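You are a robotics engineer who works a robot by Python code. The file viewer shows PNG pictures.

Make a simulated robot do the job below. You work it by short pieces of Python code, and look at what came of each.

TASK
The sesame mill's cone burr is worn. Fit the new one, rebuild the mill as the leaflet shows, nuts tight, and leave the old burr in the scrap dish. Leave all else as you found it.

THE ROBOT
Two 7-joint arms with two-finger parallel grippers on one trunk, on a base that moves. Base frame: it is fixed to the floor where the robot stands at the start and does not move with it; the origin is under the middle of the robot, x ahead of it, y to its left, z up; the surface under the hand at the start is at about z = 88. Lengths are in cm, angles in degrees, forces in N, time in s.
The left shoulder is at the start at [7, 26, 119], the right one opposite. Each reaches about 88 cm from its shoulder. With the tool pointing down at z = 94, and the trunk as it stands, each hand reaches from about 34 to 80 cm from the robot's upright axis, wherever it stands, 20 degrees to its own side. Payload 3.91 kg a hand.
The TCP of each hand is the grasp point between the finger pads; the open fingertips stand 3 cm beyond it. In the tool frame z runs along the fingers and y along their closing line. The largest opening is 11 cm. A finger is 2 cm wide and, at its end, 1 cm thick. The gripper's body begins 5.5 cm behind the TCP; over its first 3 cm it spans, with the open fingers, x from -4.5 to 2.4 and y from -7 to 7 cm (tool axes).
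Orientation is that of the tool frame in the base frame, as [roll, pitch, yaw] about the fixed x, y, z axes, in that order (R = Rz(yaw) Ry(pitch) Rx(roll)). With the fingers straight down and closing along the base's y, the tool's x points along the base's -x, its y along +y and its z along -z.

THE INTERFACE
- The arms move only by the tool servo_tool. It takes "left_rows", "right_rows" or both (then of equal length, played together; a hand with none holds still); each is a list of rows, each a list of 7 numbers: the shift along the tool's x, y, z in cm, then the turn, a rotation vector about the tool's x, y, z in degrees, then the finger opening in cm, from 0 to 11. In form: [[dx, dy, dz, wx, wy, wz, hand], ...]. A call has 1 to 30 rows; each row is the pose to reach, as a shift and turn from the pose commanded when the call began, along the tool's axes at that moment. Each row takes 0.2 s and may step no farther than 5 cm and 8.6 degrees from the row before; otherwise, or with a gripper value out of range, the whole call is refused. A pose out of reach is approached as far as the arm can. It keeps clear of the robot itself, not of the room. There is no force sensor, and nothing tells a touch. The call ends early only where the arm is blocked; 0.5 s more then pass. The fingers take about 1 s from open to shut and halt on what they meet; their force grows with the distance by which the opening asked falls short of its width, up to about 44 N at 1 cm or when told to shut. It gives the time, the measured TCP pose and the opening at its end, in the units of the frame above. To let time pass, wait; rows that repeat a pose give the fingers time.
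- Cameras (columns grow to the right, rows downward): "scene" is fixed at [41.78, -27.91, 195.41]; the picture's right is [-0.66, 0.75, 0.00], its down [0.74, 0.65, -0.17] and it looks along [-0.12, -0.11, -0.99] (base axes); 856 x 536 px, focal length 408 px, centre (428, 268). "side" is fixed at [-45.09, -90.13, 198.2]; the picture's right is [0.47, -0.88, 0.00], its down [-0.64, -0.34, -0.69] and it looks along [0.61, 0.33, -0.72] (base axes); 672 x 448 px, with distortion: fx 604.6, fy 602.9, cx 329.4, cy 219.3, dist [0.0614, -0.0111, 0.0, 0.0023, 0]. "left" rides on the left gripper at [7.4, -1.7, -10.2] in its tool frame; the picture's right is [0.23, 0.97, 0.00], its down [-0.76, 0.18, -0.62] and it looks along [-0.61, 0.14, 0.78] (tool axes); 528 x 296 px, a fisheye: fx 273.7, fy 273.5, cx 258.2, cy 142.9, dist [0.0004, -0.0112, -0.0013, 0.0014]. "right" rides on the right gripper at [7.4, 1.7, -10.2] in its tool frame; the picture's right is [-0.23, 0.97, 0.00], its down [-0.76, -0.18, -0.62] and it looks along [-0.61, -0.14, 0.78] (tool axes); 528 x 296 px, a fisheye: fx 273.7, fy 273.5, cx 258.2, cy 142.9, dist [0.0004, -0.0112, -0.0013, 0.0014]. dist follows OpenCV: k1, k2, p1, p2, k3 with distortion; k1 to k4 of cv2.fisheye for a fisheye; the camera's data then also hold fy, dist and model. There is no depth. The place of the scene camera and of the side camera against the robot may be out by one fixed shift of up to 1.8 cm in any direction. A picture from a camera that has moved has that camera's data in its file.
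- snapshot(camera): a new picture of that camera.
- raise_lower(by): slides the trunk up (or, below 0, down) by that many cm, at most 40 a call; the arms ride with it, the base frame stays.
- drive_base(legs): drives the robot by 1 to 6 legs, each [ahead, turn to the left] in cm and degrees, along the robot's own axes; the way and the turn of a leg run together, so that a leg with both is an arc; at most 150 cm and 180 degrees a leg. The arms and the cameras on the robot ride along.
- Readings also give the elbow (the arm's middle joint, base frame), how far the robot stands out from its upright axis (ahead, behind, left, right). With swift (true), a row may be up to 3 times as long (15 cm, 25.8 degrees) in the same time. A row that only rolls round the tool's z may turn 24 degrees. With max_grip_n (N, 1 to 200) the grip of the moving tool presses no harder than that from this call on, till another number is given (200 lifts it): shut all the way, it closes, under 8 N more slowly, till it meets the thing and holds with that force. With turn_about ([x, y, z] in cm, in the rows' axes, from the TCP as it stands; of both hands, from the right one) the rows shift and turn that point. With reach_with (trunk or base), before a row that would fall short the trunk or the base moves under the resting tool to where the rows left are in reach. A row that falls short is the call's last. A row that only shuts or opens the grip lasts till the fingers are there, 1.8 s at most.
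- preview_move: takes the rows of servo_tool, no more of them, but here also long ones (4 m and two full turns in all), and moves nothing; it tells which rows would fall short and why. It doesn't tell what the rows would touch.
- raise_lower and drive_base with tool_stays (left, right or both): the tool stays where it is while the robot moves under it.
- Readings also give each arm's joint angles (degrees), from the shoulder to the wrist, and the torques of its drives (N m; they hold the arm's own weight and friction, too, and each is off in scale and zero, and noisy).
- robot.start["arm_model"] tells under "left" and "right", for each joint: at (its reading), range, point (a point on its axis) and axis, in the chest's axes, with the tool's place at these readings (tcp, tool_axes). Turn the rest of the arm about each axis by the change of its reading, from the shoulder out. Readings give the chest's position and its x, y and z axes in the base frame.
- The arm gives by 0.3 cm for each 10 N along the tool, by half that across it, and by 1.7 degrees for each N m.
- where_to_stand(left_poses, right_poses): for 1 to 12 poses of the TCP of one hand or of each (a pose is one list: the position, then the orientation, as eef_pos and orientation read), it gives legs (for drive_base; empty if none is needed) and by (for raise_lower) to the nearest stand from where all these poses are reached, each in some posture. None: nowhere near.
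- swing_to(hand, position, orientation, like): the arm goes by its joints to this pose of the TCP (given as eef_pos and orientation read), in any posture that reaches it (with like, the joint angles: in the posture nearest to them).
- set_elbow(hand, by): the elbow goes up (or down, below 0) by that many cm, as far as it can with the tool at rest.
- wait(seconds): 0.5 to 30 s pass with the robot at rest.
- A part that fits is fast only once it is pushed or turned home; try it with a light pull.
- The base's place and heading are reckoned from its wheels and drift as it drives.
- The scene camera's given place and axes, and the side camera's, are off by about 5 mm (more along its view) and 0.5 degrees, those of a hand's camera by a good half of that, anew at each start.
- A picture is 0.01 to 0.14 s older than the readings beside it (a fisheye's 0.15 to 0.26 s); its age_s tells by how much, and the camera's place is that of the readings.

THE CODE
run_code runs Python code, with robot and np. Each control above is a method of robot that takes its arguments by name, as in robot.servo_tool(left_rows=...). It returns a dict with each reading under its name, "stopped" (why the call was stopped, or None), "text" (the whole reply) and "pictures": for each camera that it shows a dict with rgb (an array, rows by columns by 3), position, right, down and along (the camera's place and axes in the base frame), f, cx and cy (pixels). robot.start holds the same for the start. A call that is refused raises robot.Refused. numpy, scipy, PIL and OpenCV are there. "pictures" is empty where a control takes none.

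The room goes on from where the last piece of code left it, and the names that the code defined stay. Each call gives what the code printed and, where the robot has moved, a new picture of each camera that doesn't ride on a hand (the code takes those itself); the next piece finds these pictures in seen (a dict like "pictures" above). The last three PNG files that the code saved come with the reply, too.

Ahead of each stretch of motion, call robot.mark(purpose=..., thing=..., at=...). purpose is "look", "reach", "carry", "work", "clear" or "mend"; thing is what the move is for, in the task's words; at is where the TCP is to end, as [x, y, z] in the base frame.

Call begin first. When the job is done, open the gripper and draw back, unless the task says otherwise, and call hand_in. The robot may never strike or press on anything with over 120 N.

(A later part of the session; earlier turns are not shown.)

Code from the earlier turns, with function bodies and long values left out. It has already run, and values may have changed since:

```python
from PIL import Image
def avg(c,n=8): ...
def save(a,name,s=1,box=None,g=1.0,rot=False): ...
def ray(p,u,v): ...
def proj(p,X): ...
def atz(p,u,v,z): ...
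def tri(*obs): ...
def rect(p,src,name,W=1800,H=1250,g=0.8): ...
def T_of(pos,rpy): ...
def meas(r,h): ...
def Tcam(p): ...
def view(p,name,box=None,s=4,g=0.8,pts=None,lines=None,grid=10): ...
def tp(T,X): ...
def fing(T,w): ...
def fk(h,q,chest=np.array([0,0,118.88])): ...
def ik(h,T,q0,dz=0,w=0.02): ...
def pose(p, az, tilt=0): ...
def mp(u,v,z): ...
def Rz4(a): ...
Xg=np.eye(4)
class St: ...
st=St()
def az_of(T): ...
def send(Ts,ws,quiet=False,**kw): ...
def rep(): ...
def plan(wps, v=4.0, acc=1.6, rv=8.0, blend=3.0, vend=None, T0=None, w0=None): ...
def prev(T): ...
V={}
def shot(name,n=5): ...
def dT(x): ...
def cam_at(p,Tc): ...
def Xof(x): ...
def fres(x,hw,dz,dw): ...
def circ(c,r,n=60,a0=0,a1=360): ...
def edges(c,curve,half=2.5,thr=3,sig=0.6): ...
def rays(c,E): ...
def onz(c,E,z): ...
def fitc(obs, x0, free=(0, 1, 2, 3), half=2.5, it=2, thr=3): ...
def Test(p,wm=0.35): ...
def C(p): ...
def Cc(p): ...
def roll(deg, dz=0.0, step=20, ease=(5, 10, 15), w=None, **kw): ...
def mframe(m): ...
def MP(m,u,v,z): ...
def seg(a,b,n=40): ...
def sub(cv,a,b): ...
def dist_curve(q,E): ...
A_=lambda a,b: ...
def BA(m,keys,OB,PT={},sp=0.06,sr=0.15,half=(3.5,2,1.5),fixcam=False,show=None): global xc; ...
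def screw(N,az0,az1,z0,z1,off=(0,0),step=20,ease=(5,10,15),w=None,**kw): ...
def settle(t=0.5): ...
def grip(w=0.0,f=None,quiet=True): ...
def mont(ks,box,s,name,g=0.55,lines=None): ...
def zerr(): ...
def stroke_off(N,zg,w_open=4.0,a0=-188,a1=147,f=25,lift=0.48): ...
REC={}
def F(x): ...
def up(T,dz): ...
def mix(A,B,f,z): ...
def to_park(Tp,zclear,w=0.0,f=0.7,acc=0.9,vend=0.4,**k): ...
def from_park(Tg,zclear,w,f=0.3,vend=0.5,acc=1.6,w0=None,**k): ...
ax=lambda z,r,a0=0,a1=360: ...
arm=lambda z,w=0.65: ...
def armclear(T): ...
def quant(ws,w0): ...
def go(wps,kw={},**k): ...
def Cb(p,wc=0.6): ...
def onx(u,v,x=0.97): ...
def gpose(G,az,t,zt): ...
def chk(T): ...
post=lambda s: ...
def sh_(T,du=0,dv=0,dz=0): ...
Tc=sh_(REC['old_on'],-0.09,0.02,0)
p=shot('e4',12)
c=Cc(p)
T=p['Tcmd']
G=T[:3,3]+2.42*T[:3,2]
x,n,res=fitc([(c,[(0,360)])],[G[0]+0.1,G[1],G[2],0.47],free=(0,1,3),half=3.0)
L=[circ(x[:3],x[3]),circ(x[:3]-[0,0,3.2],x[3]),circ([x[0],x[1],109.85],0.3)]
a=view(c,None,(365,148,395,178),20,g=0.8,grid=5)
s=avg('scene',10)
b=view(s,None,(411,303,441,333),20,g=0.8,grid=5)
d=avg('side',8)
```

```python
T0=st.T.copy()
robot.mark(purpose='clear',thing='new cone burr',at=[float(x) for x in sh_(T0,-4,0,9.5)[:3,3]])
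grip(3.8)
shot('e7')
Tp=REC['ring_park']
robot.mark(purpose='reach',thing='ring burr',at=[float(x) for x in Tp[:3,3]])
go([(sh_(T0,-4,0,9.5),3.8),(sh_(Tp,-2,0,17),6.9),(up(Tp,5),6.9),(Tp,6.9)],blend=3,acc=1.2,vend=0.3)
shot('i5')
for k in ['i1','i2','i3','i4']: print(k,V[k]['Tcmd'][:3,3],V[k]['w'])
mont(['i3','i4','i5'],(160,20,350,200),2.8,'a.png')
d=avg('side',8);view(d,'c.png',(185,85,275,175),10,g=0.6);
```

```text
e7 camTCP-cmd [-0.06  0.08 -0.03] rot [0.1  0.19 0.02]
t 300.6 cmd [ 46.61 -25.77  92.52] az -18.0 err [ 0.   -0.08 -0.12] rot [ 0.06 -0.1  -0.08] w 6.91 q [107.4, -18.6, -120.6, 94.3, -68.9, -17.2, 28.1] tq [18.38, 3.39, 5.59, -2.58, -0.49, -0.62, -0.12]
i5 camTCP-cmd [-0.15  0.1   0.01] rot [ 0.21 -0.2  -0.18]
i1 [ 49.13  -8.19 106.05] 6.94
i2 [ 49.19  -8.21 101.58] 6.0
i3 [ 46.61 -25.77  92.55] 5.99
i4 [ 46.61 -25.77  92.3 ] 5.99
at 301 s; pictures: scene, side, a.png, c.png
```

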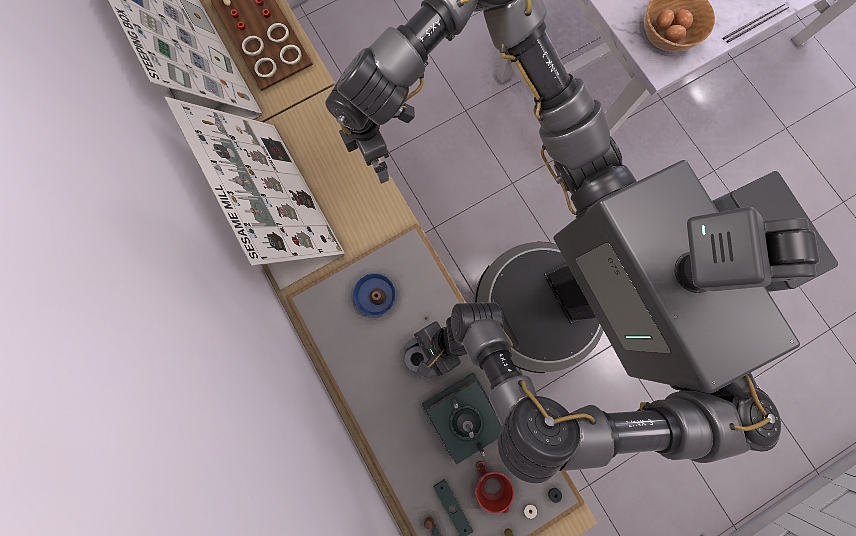

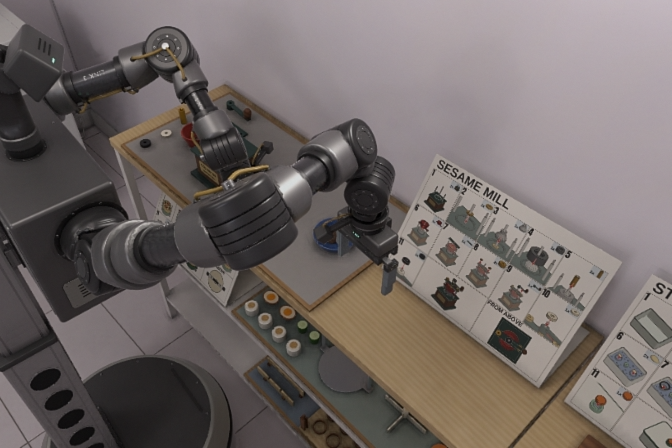

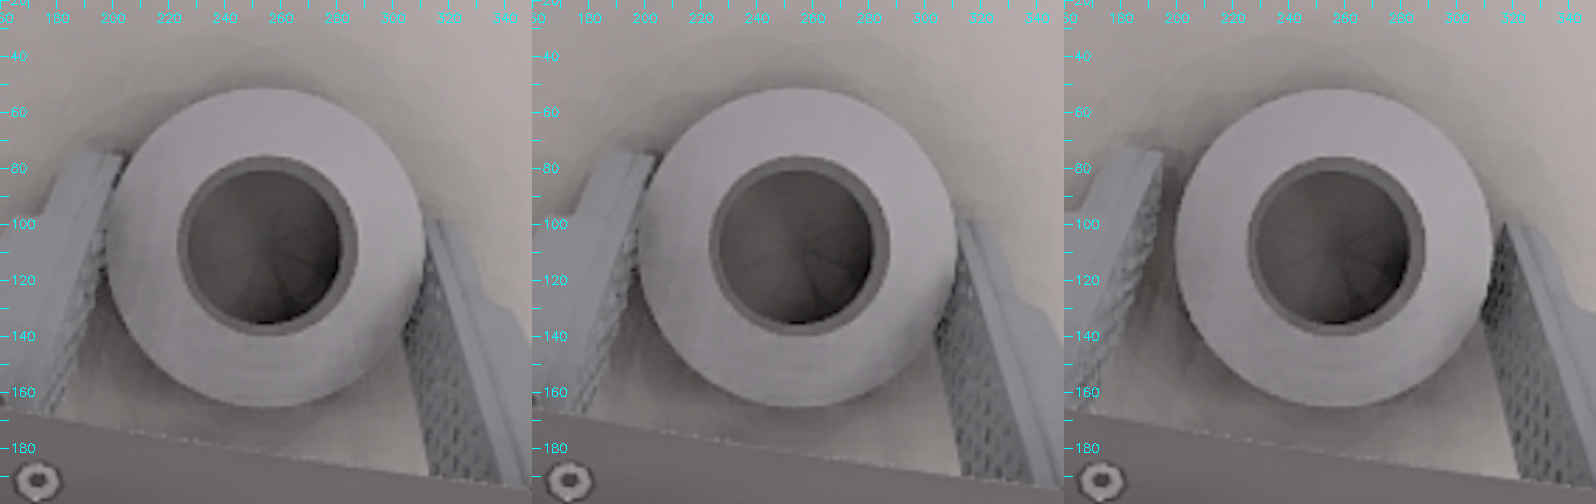

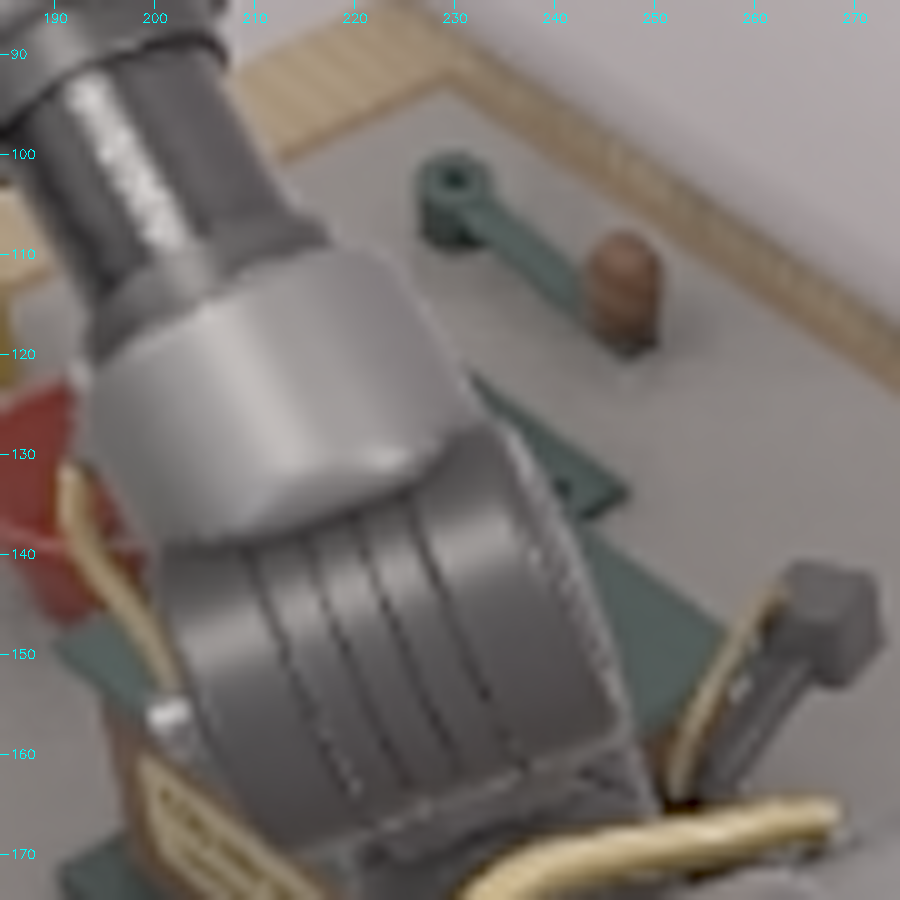

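```python
grip(0,35)
shot('i6')
Tg=REC['ring_on']
robot.mark(purpose='carry',thing='ring burr',at=[float(x) for x in Tg[:3,3]])
T0=st.T.copy()
go([(up(T0,12),0),(mix(T0,Tg,0.25,116),0),(up(Tg,16.5),0),(up(Tg,1.2),0)],blend=2,acc=1.0,vend=0.2,v=3.5)
shot('i7')
print(zerr())
mont(['i2','i6','i7'],(160,20,350,200),2.8,'a.png')
d=avg('side',8);view(d,'c.png',(185,85,275,175),10,g=0.6);
```

```text
i6 camTCP-cmd [-0.2   0.06 -0.02] rot [ 0.2  -0.19 -0.13]
t 307.2 cmd [ 49.19  -8.21 102.78] az -18.0 err [ 0.    0.06 -0.06] rot [ 0.16 -0.1  -0.08] w 5.96 q [125.0, 5.7, -119.0, 131.3, -69.7, -17.1, 36.4] tq [17.63, 1.95, 5.25, -2.98, -0.9, -0.84, -0.11]
i7 camTCP-cmd [-0.09 -0.08 -0.03] rot [ 0.16 -0.27 -0.12]
0.0022805782561476917
at 307 s; pictures: scene, side, a.png, c.png
```

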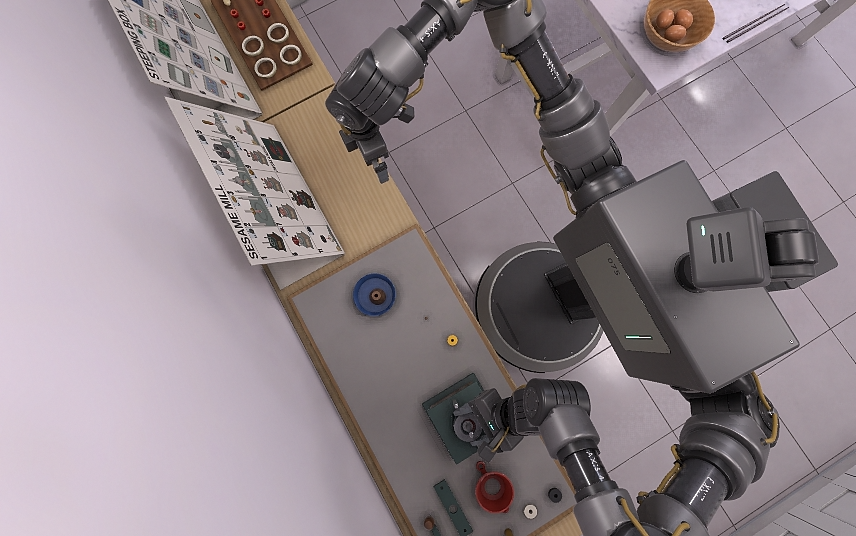

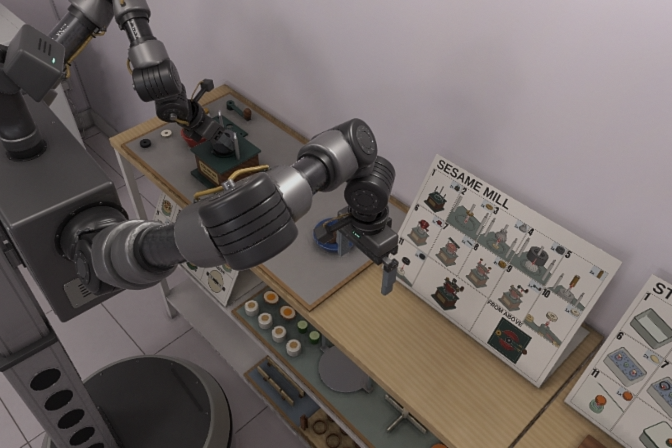

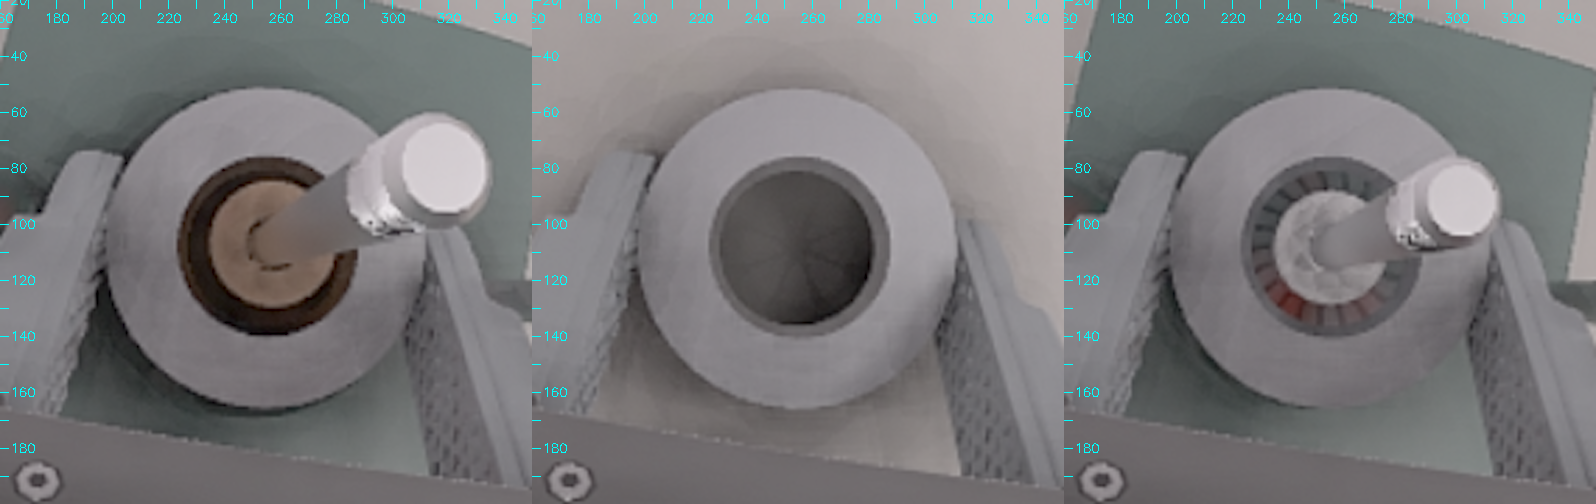

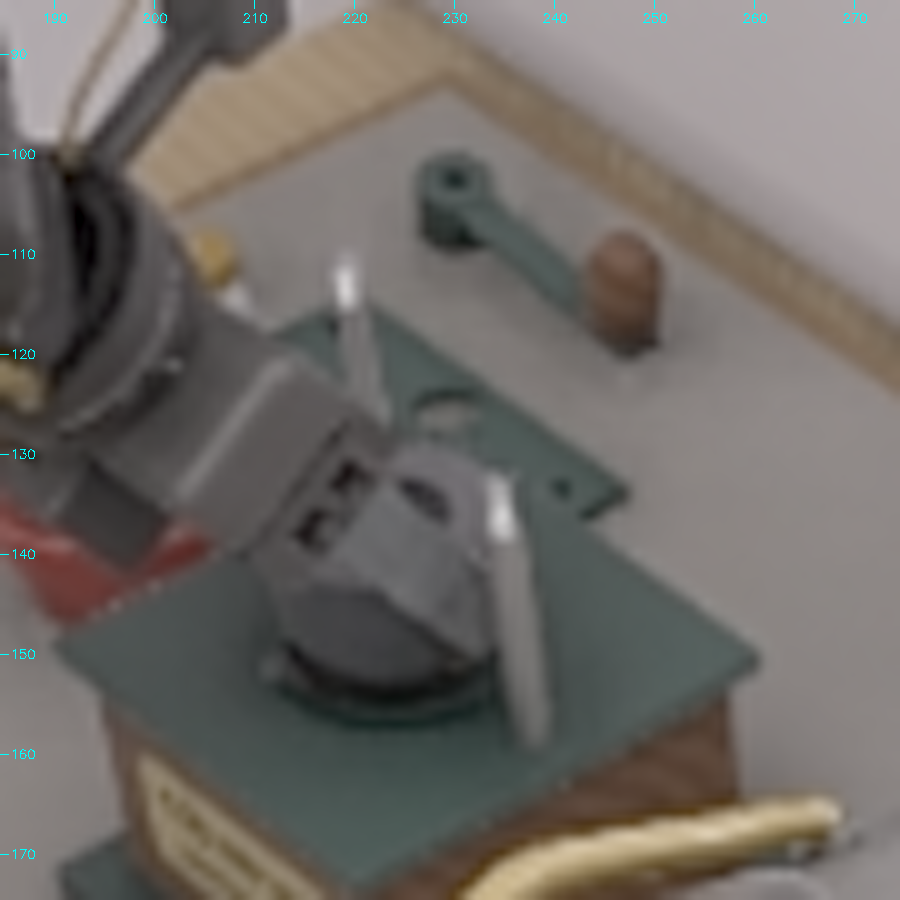

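```python
go([(up(Tg,-0.08),0)],v=0.45,acc=0.3,vend=0.08)
shot('i8')
print(zerr())
mont(['i2','i8'],(150,10,360,200),3.8,'a.png')
d=avg('side',8);view(d,'c.png',(185,85,275,175),10,g=0.6);
```

```text
t 308.8 cmd [ 49.19  -8.21 101.5 ] az -18.0 err [ 0.08  0.03 -0.11] rot [ 0.1 -0.1  0. ] w 5.96 q [123.2, 5.0, -120.0, 131.2, -69.9, -19.0, 37.0] tq [17.97, 2.36, 5.39, -3.04, -0.77, -0.8, -0.17]
i8 camTCP-cmd [-0.12 -0.11 -0.03] rot [ 0.17 -0.15 -0.11]
-0.022943921218399055
at 309 s; pictures: scene, side, a.png, c.png
```

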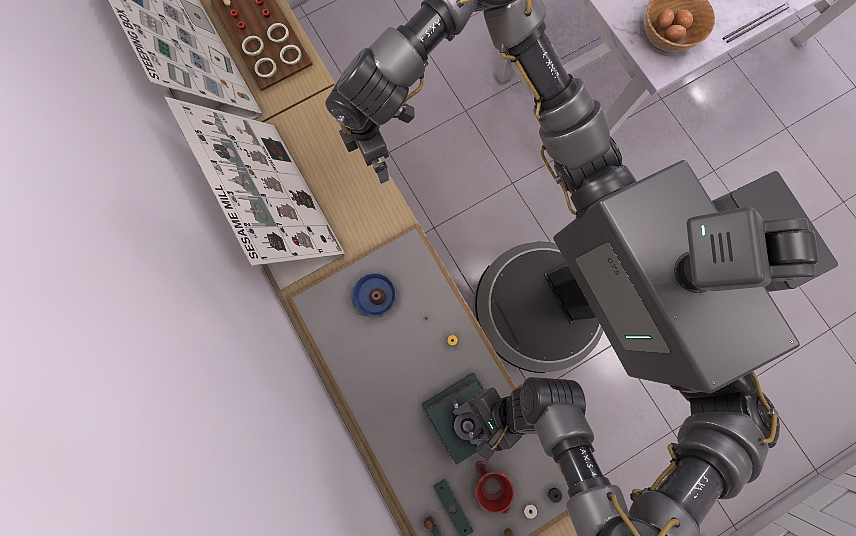

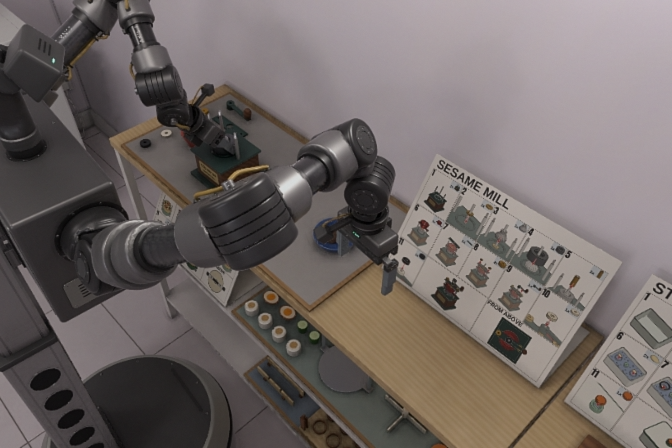

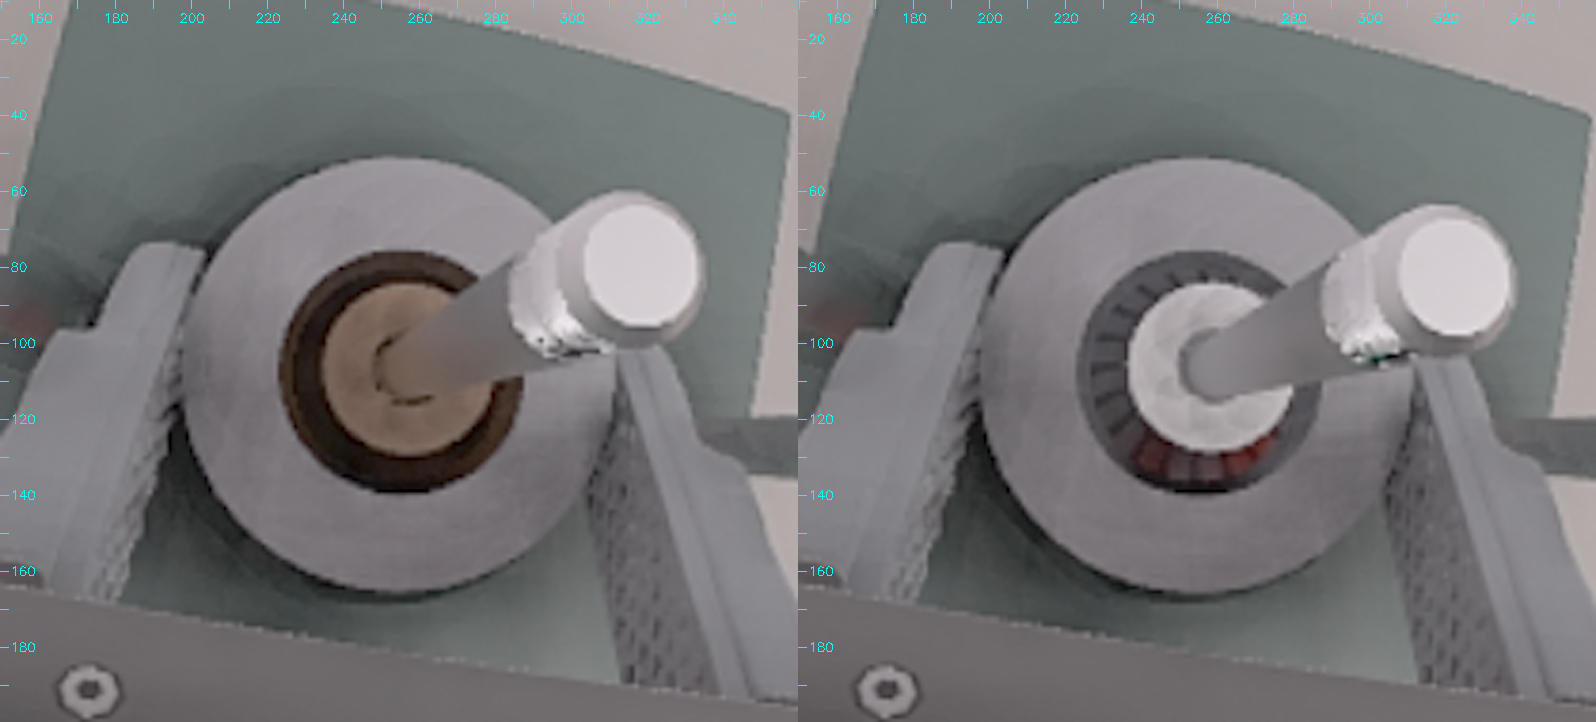

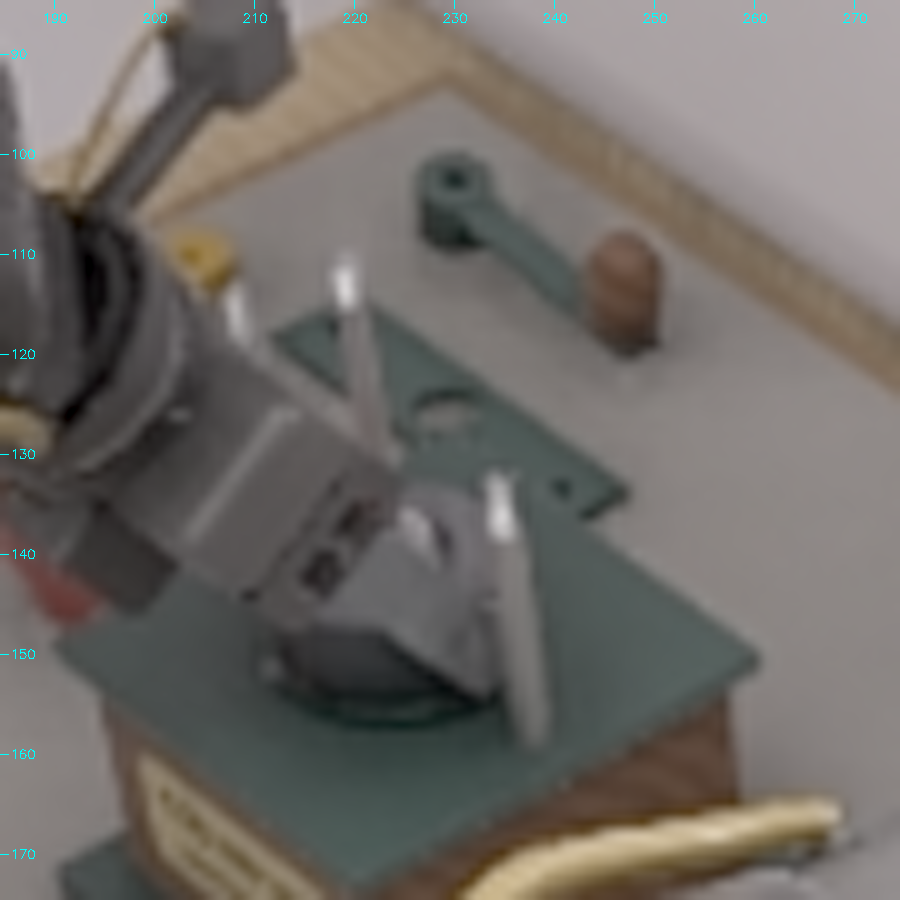

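```python
for k in ['s1','s2','s3','s4','s5','h1','h2','h3','h4','h5','g1','g2','g3','g4','k1','k2','k3','k4','w1','w2','w3']: print(k,V[k]['Tcmd'][:3,3],V[k]['w'])
mont(['s2','s3','s4','s5'],(190,40,320,190),3,'a.png')
```

```text
s1 [ 50.33  -8.58 107.05] 3.15
s2 [ 50.33  -8.58 107.05] 1.73
s3 [ 50.33  -8.58 116.35] 1.73
s4 [63.29 16.65 94.25] 1.73
s5 [63.29 16.65 94.45] 3.42
h1 [ 50.33  -8.58 109.5 ] 10.42
h2 [ 50.33  -8.58 106.1 ] 8.59
h3 [ 50.33  -8.58 112.9 ] 8.59
h4 [58.62  7.13 94.35] 8.58
h5 [58.62  7.13 94.05] 8.58
g1 [ 50.36  -8.59 107.78] 4.28
g2 [ 50.3   -8.57 107.78] 3.16
g3 [ 50.3   -8.57 109.98] 3.18
g4 [67.98  3.56 91.82] 3.18
k1 [ 50.36  -8.59 113.8 ] 4.24
k2 [ 50.36  -8.59 109.55] 2.32
k3 [75.85  8.36 92.4 ] 2.32
k4 [75.85  8.36 92.4 ] 3.83
w1 [ 50.33  -8.62 114.  ] 4.36
w2 [ 50.36  -8.59 111.2 ] 2.91
w3 [56.17 17.39 91.8 ] 2.91
at 309 s; pictures: a.png
```

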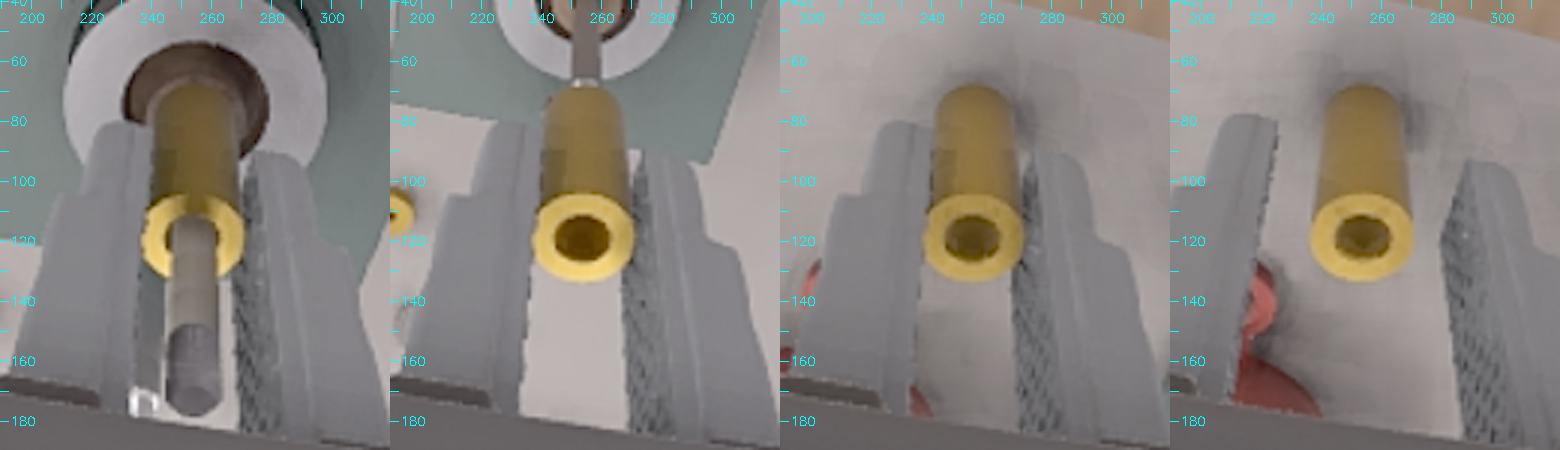

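```python
T0=st.T.copy();A=sh_(T0,-2.5,0,12.5)
robot.mark(purpose='clear',thing='ring burr',at=[float(x) for x in A[:3,3]])
grip(6.9)
shot('i9')
Tp=REC['sleeve_park']
robot.mark(purpose='reach',thing='brass sleeve',at=[float(x) for x in Tp[:3,3]])
go([(A,6.9),(mix(A,Tp,0.65,111),3.4),(up(Tp,7),3.4),(Tp,3.4)],blend=2.5,acc=1.2,vend=0.25)
shot('s6')
mont(['s5','s6'],(190,40,320,190),5,'a.png')
d=avg('side',8);view(d,'c.png',(185,85,275,175),10,g=0.6);
```

```text
i9 camTCP-cmd [-0.16 -0.1  -0.02] rot [ 0.21 -0.14 -0.11]
t 315.4 cmd [63.29 16.65 94.45] az 72.0 err [-0.   -0.02  0.07] rot [ 0.2  0.1 -0. ] w 3.37 q [114.3, 46.5, -127.7, 99.5, -68.2, 13.1, 54.4] tq [17.94, -4.8, 7.28, -2.89, 0.15, -0.05, -0.18]
s6 camTCP-cmd [-0.08 -0.01  0.12] rot [ 0.2   0.12 -0.03]
at 315 s; pictures: scene, side, a.png, c.png
```

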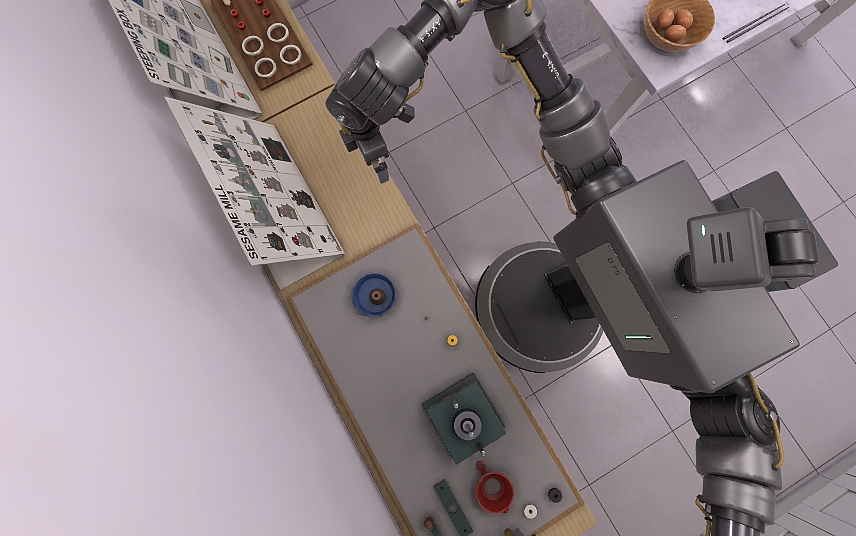

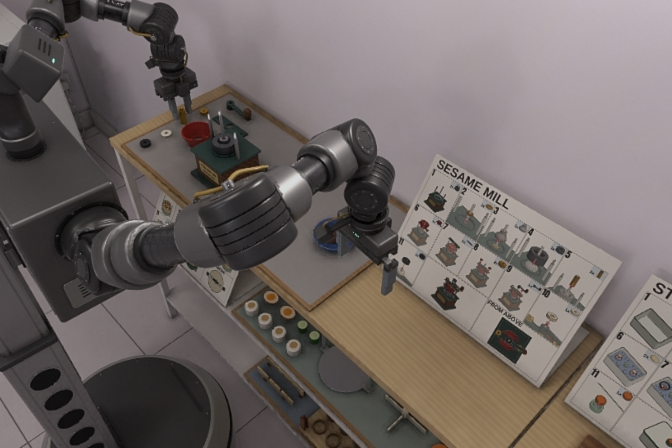

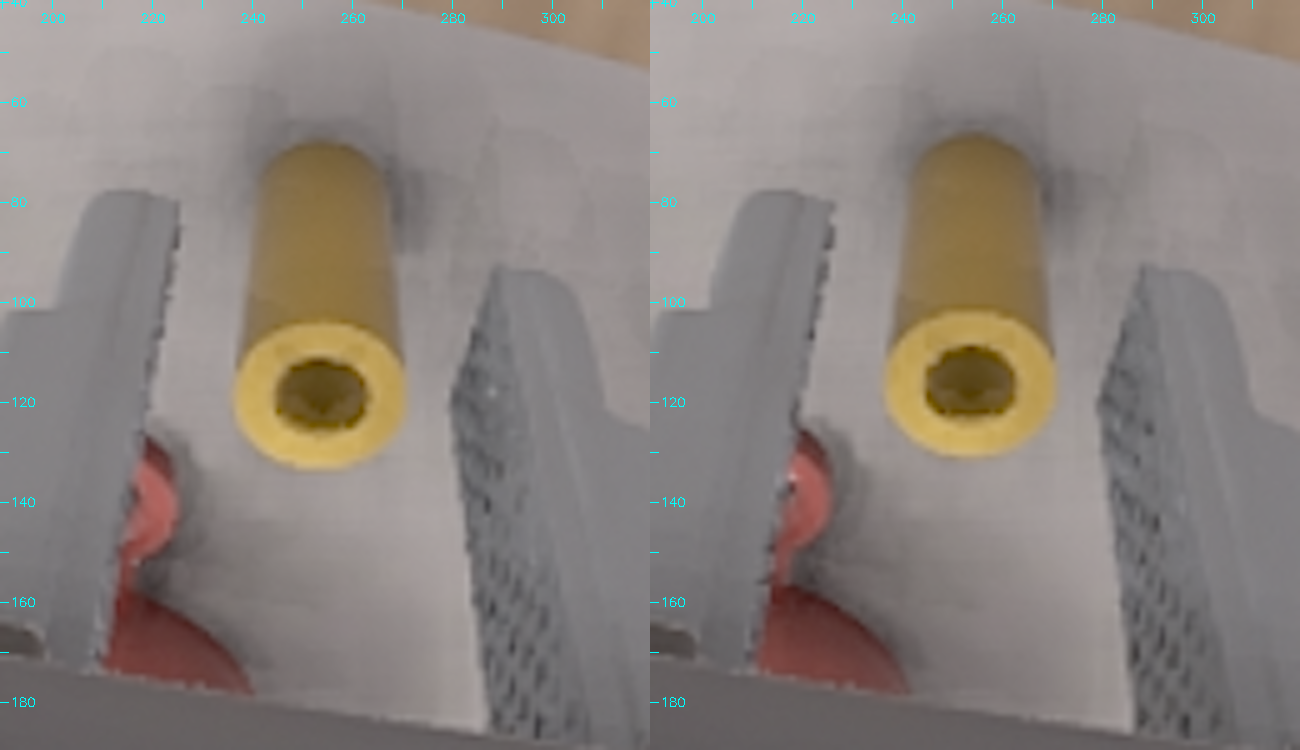

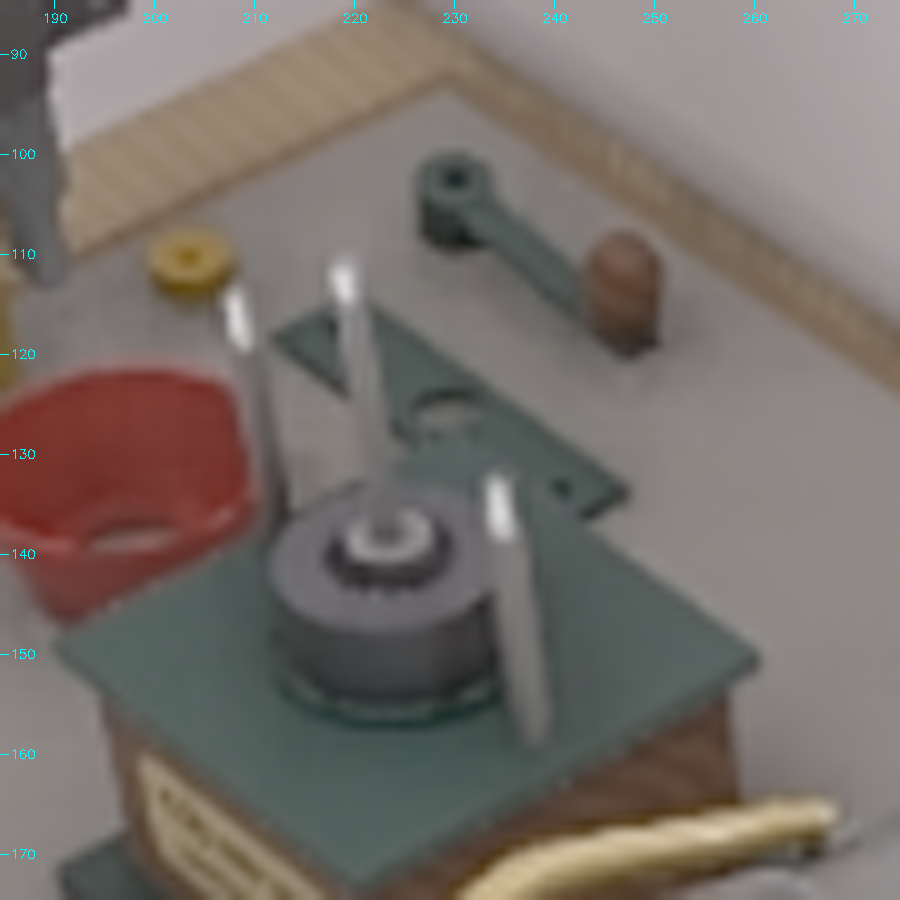

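```python
grip(0,20,quiet=False)
shot('s7')
Tg=REC['sleeve_on']
robot.mark(purpose='carry',thing='brass sleeve',at=[float(x) for x in Tg[:3,3]])
from_park(up(Tg,9.4),119,0,f=0.3,vend=0.2,acc=1.0)
shot('s8')
mont(['s3','s7','s8'],(215,40,295,150),6.5,'a.png')
print(V['s3']['Tm'][:3,3]-V['s3']['Tcmd'][:3,3], (Tcam(V['s3'])@np.linalg.inv(Xg))[:3,3]-V['s3']['Tcmd'][:3,3])
```

```text
t 316.9 cmd [63.29 16.65 94.45] az 72.0 err [ 0.14 -0.12 -0.09] rot [ 0.2  0.1 -0. ] w 1.73 q [114.1, 46.5, -127.7, 99.4, -68.2, 13.1, 54.3] tq [18.17, -4.97, 7.29, -2.83, 0.12, 0.03, -0.16]
s7 camTCP-cmd [-0.02 -0.03  0.04] rot [0.18 0.   0.04]
t 322.1 cmd [ 50.33  -8.58 116.45] az 72.0 err [-0.08 -0.14 -0.14] rot [0.1 0.1 0.2] w 1.73 q [136.8, 11.7, -117.5, 97.8, -67.6, 43.1, 87.8] tq [17.49, 2.06, 5.53, -5.8, 0.17, -0.06, -0.13]
s8 camTCP-cmd [-0.13 -0.15  0.  ] rot [0.11 0.05 0.05]
[-0.07 -0.19 -0.17] [-0.22 -0.03  0.  ]
at 322 s; pictures: scene, side, a.png
```

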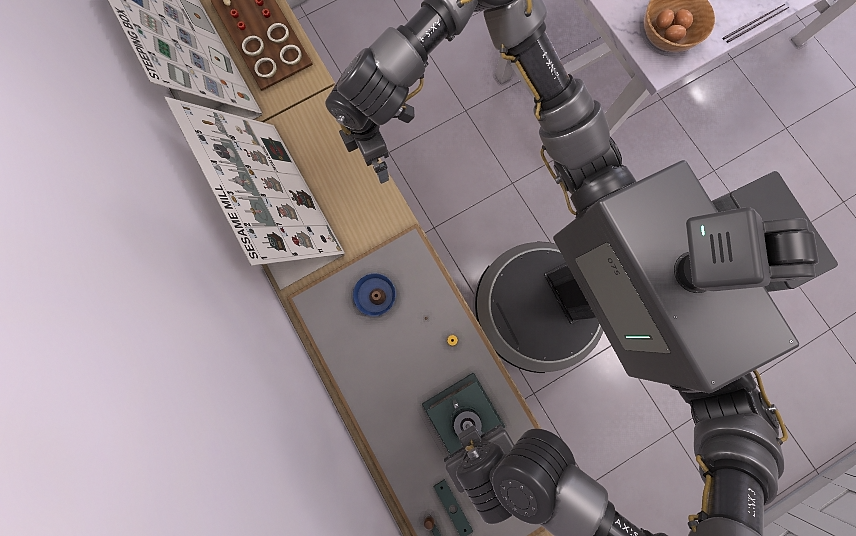

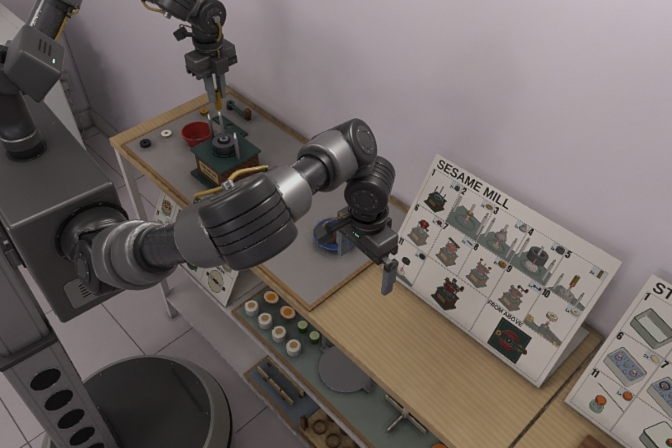

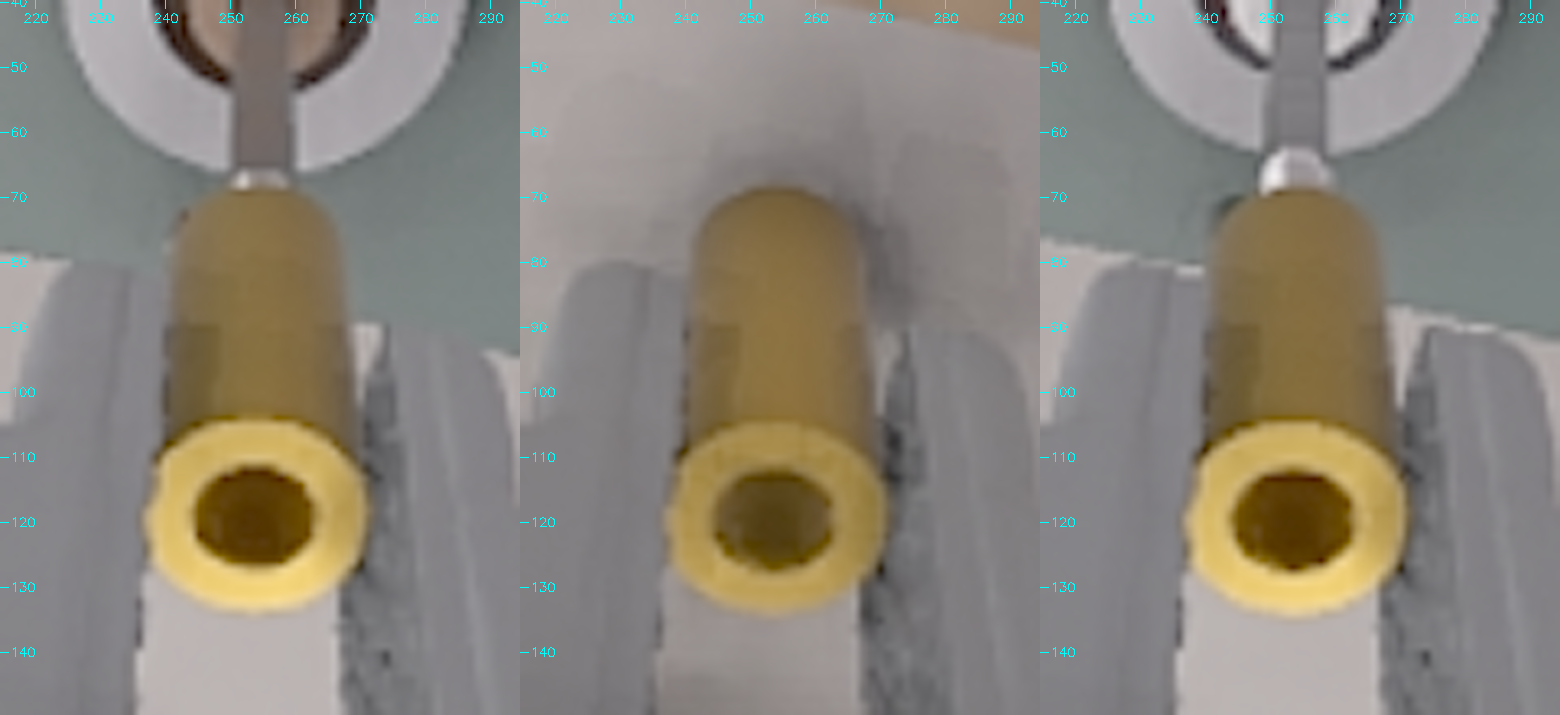

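```python
settle();shot('s8',8)
mont(['s3','s8'],(200,0,310,140),6.5,'a.png')
for k in ['s2','s3','s8']:
    c=Cc(V[k]);T=V[k]['Tcmd']
    xs,n,res=fitc([(c,[(0,360)])],[T[0,3],T[1,3],T[2,3]-1.0,0.5],free=(0,1,3),half=2.5)
    xr,n2,res2=fitc([(c,[(72+20,72+150),(72+210,72+340)] if k!='s2' else [(72-100,72+100)])],[50.33,-8.58,100.6,3.0],free=(0,1,3),half=4)
    print(k,'sleeve',xs,n,res,'ring',xr,n2,res2,'d',xr[:2]-xs[:2])
```

```text
s8 camTCP-cmd [-0.13 -0.14 -0.01] rot [0.14 0.07 0.02]
s2 sleeve [ 50.32  -8.51 106.05   0.48] 69 0.009 ring [ 50.35  -8.64 100.6    2.98] 50 0.009 d [ 0.03 -0.13]
s3 sleeve [ 50.33  -8.52 115.35   0.48] 90 0.006 ring [ 50.37  -8.75 100.6    3.02] 64 0.01 d [ 0.04 -0.23]
s8 sleeve [ 50.32  -8.56 115.45   0.48] 90 0.006 ring [ 50.43  -8.57 100.6    2.99] 64 0.009 d [ 0.11 -0.01]
at 323 s; pictures: scene, side, a.png
```

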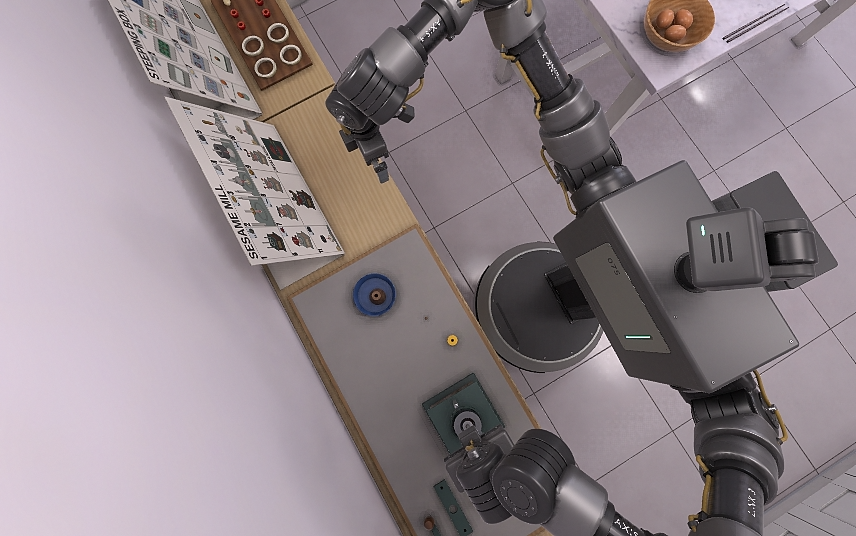

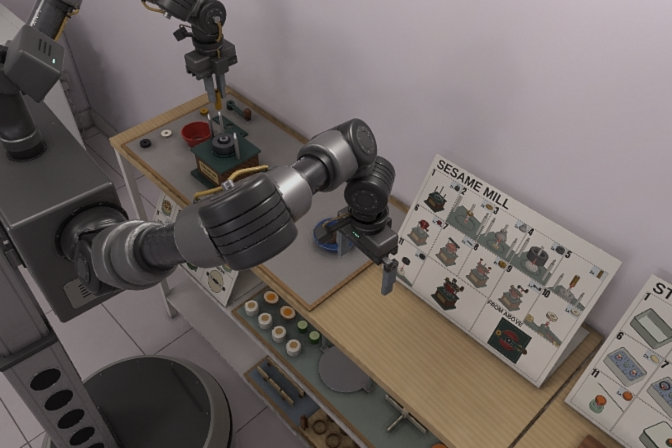

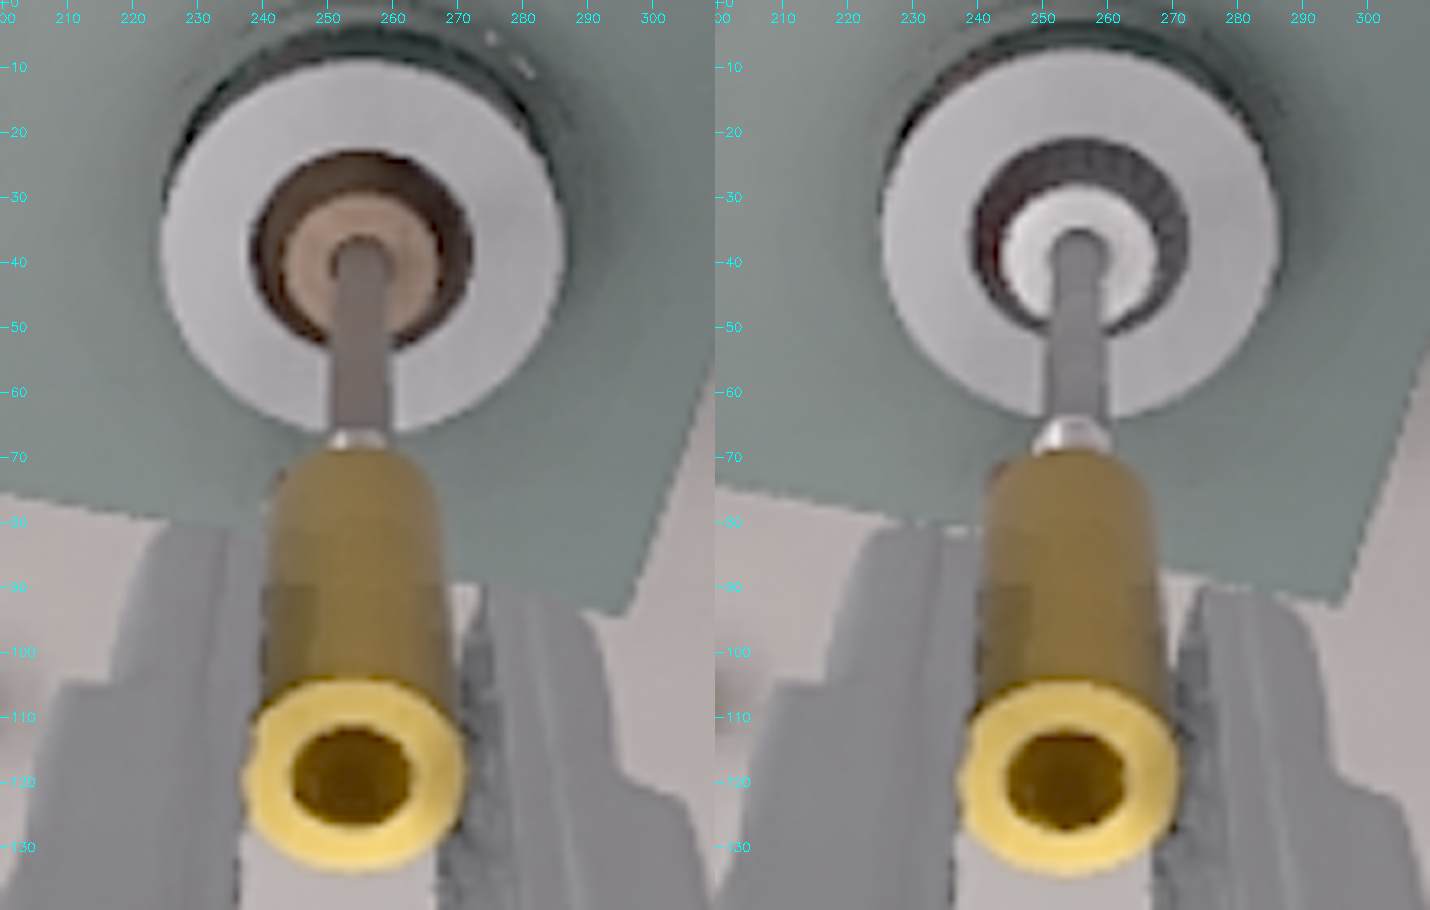

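```python
Ts_=Tg.copy();Ts_[:2,3]+=[0.06,0.05]
go([(up(Ts_,8.8),0),(up(Ts_,7.7),0)],v=0.45,acc=0.3,vend=0.15,blend=0.3)
print('zerr',zerr())
shot('s9')
mont(['s8','s9'],(200,0,310,140),6.5,'a.png')
```

```text
t 324.2 cmd [ 50.39  -8.53 114.75] az 72.0 err [-0.07  0.   -0.16] rot [0.2 0.  0.1] w 1.73 q [134.9, 12.5, -117.2, 99.6, -66.8, 40.6, 89.3] tq [17.59, 1.37, 4.84, -5.27, -0.3, 0.1, -0.14]
zerr -0.014821298221860957
s9 camTCP-cmd [-0.37 -0.07  0.03] rot [ 0.19 -0.12  0.06]
at 324 s; pictures: scene, side, a.png
```

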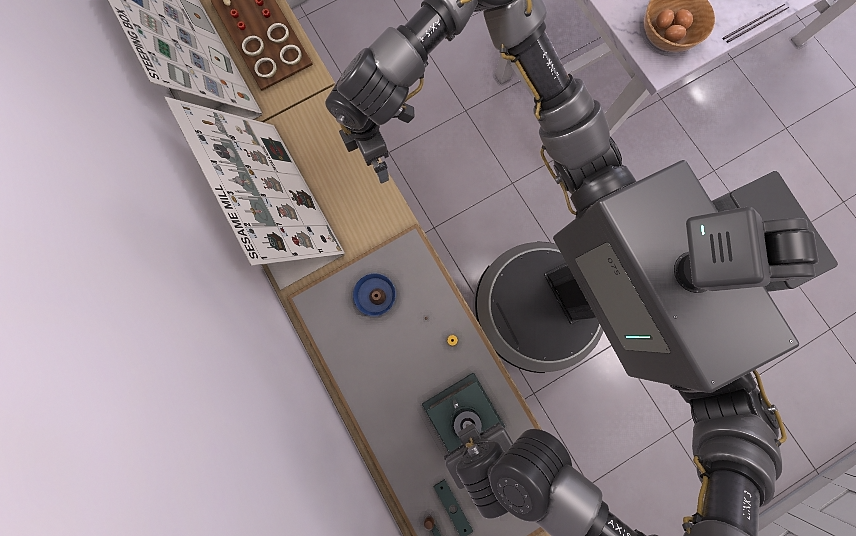

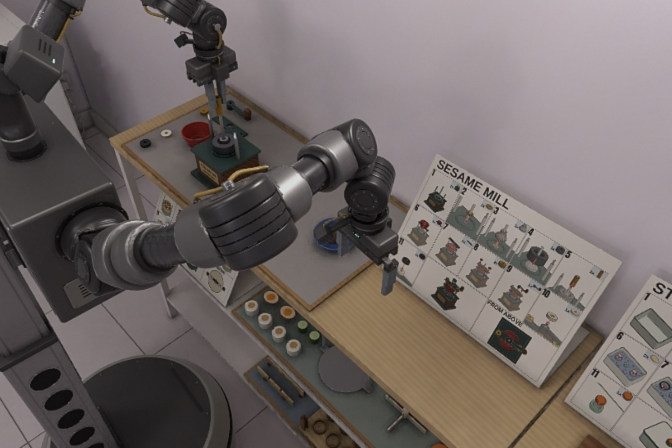

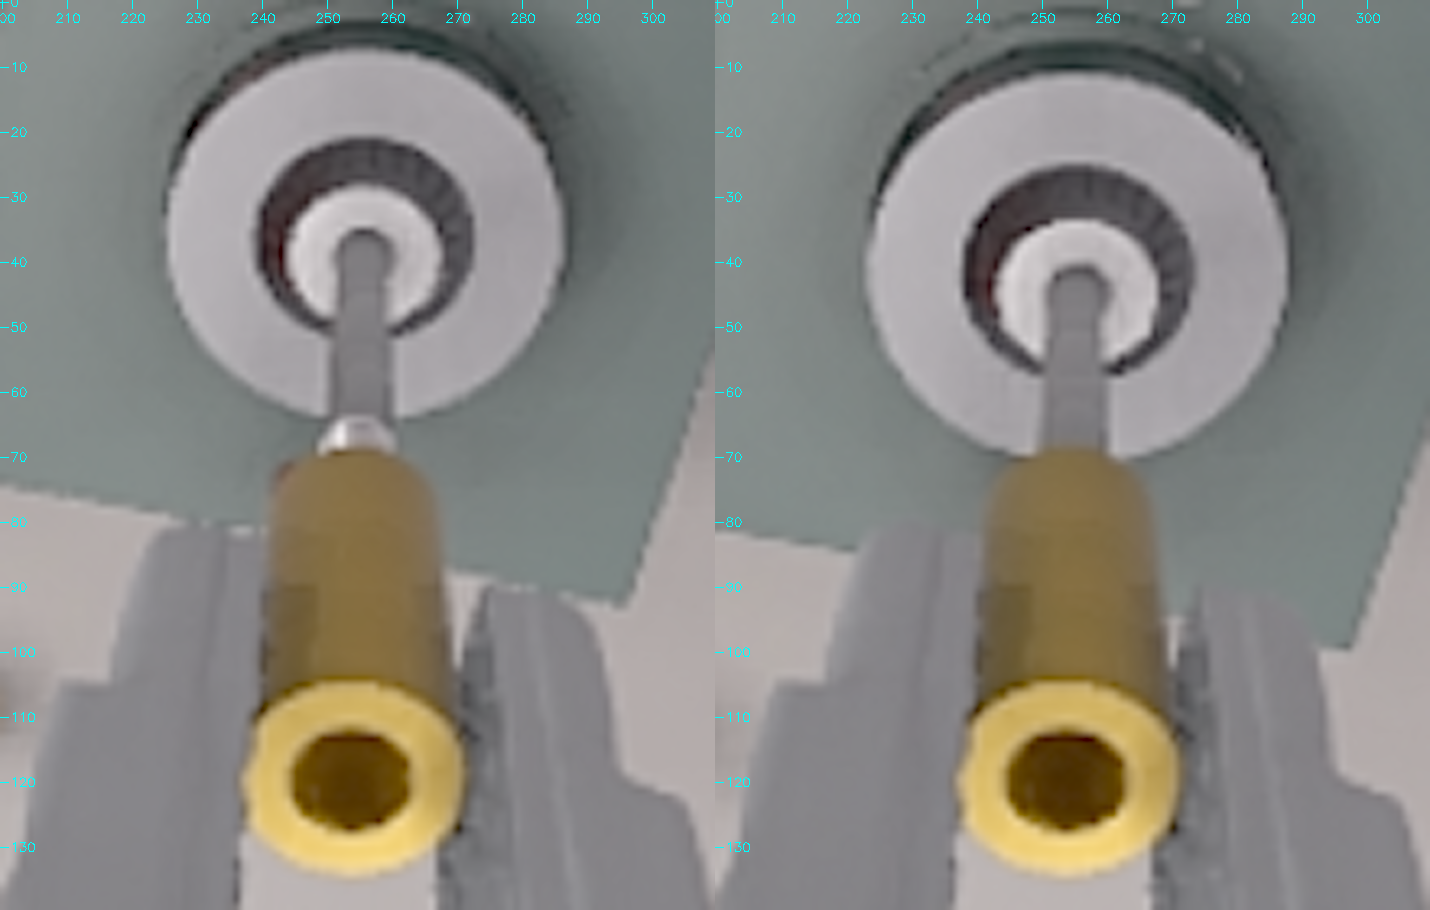

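```python
Te=Tg.copy();Te[:2,3]+=[0.03,0.02]
go([(up(Te,-0.05),0)],v=1.4,acc=0.5,vend=0.12)
print('zerr',zerr())
shot('s10')
mont(['s2','s10'],(190,20,320,190),5,'a.png')
```

```text
t 327.3 cmd [ 50.36  -8.56 107.  ] az 72.0 err [-0.06 -0.04 -0.09] rot [0.2 0.1 0.1] w 1.73 q [127.1, 13.1, -118.5, 104.7, -62.5, 30.3, 94.3] tq [18.73, 2.4, 5.31, -4.51, -0.47, -0.07, -0.18]
zerr -0.002171710188960674
s10 camTCP-cmd [-0.13 -0.08 -0.01] rot [ 0.14  0.   -0.03]
at 327 s; pictures: scene, side, a.png
```

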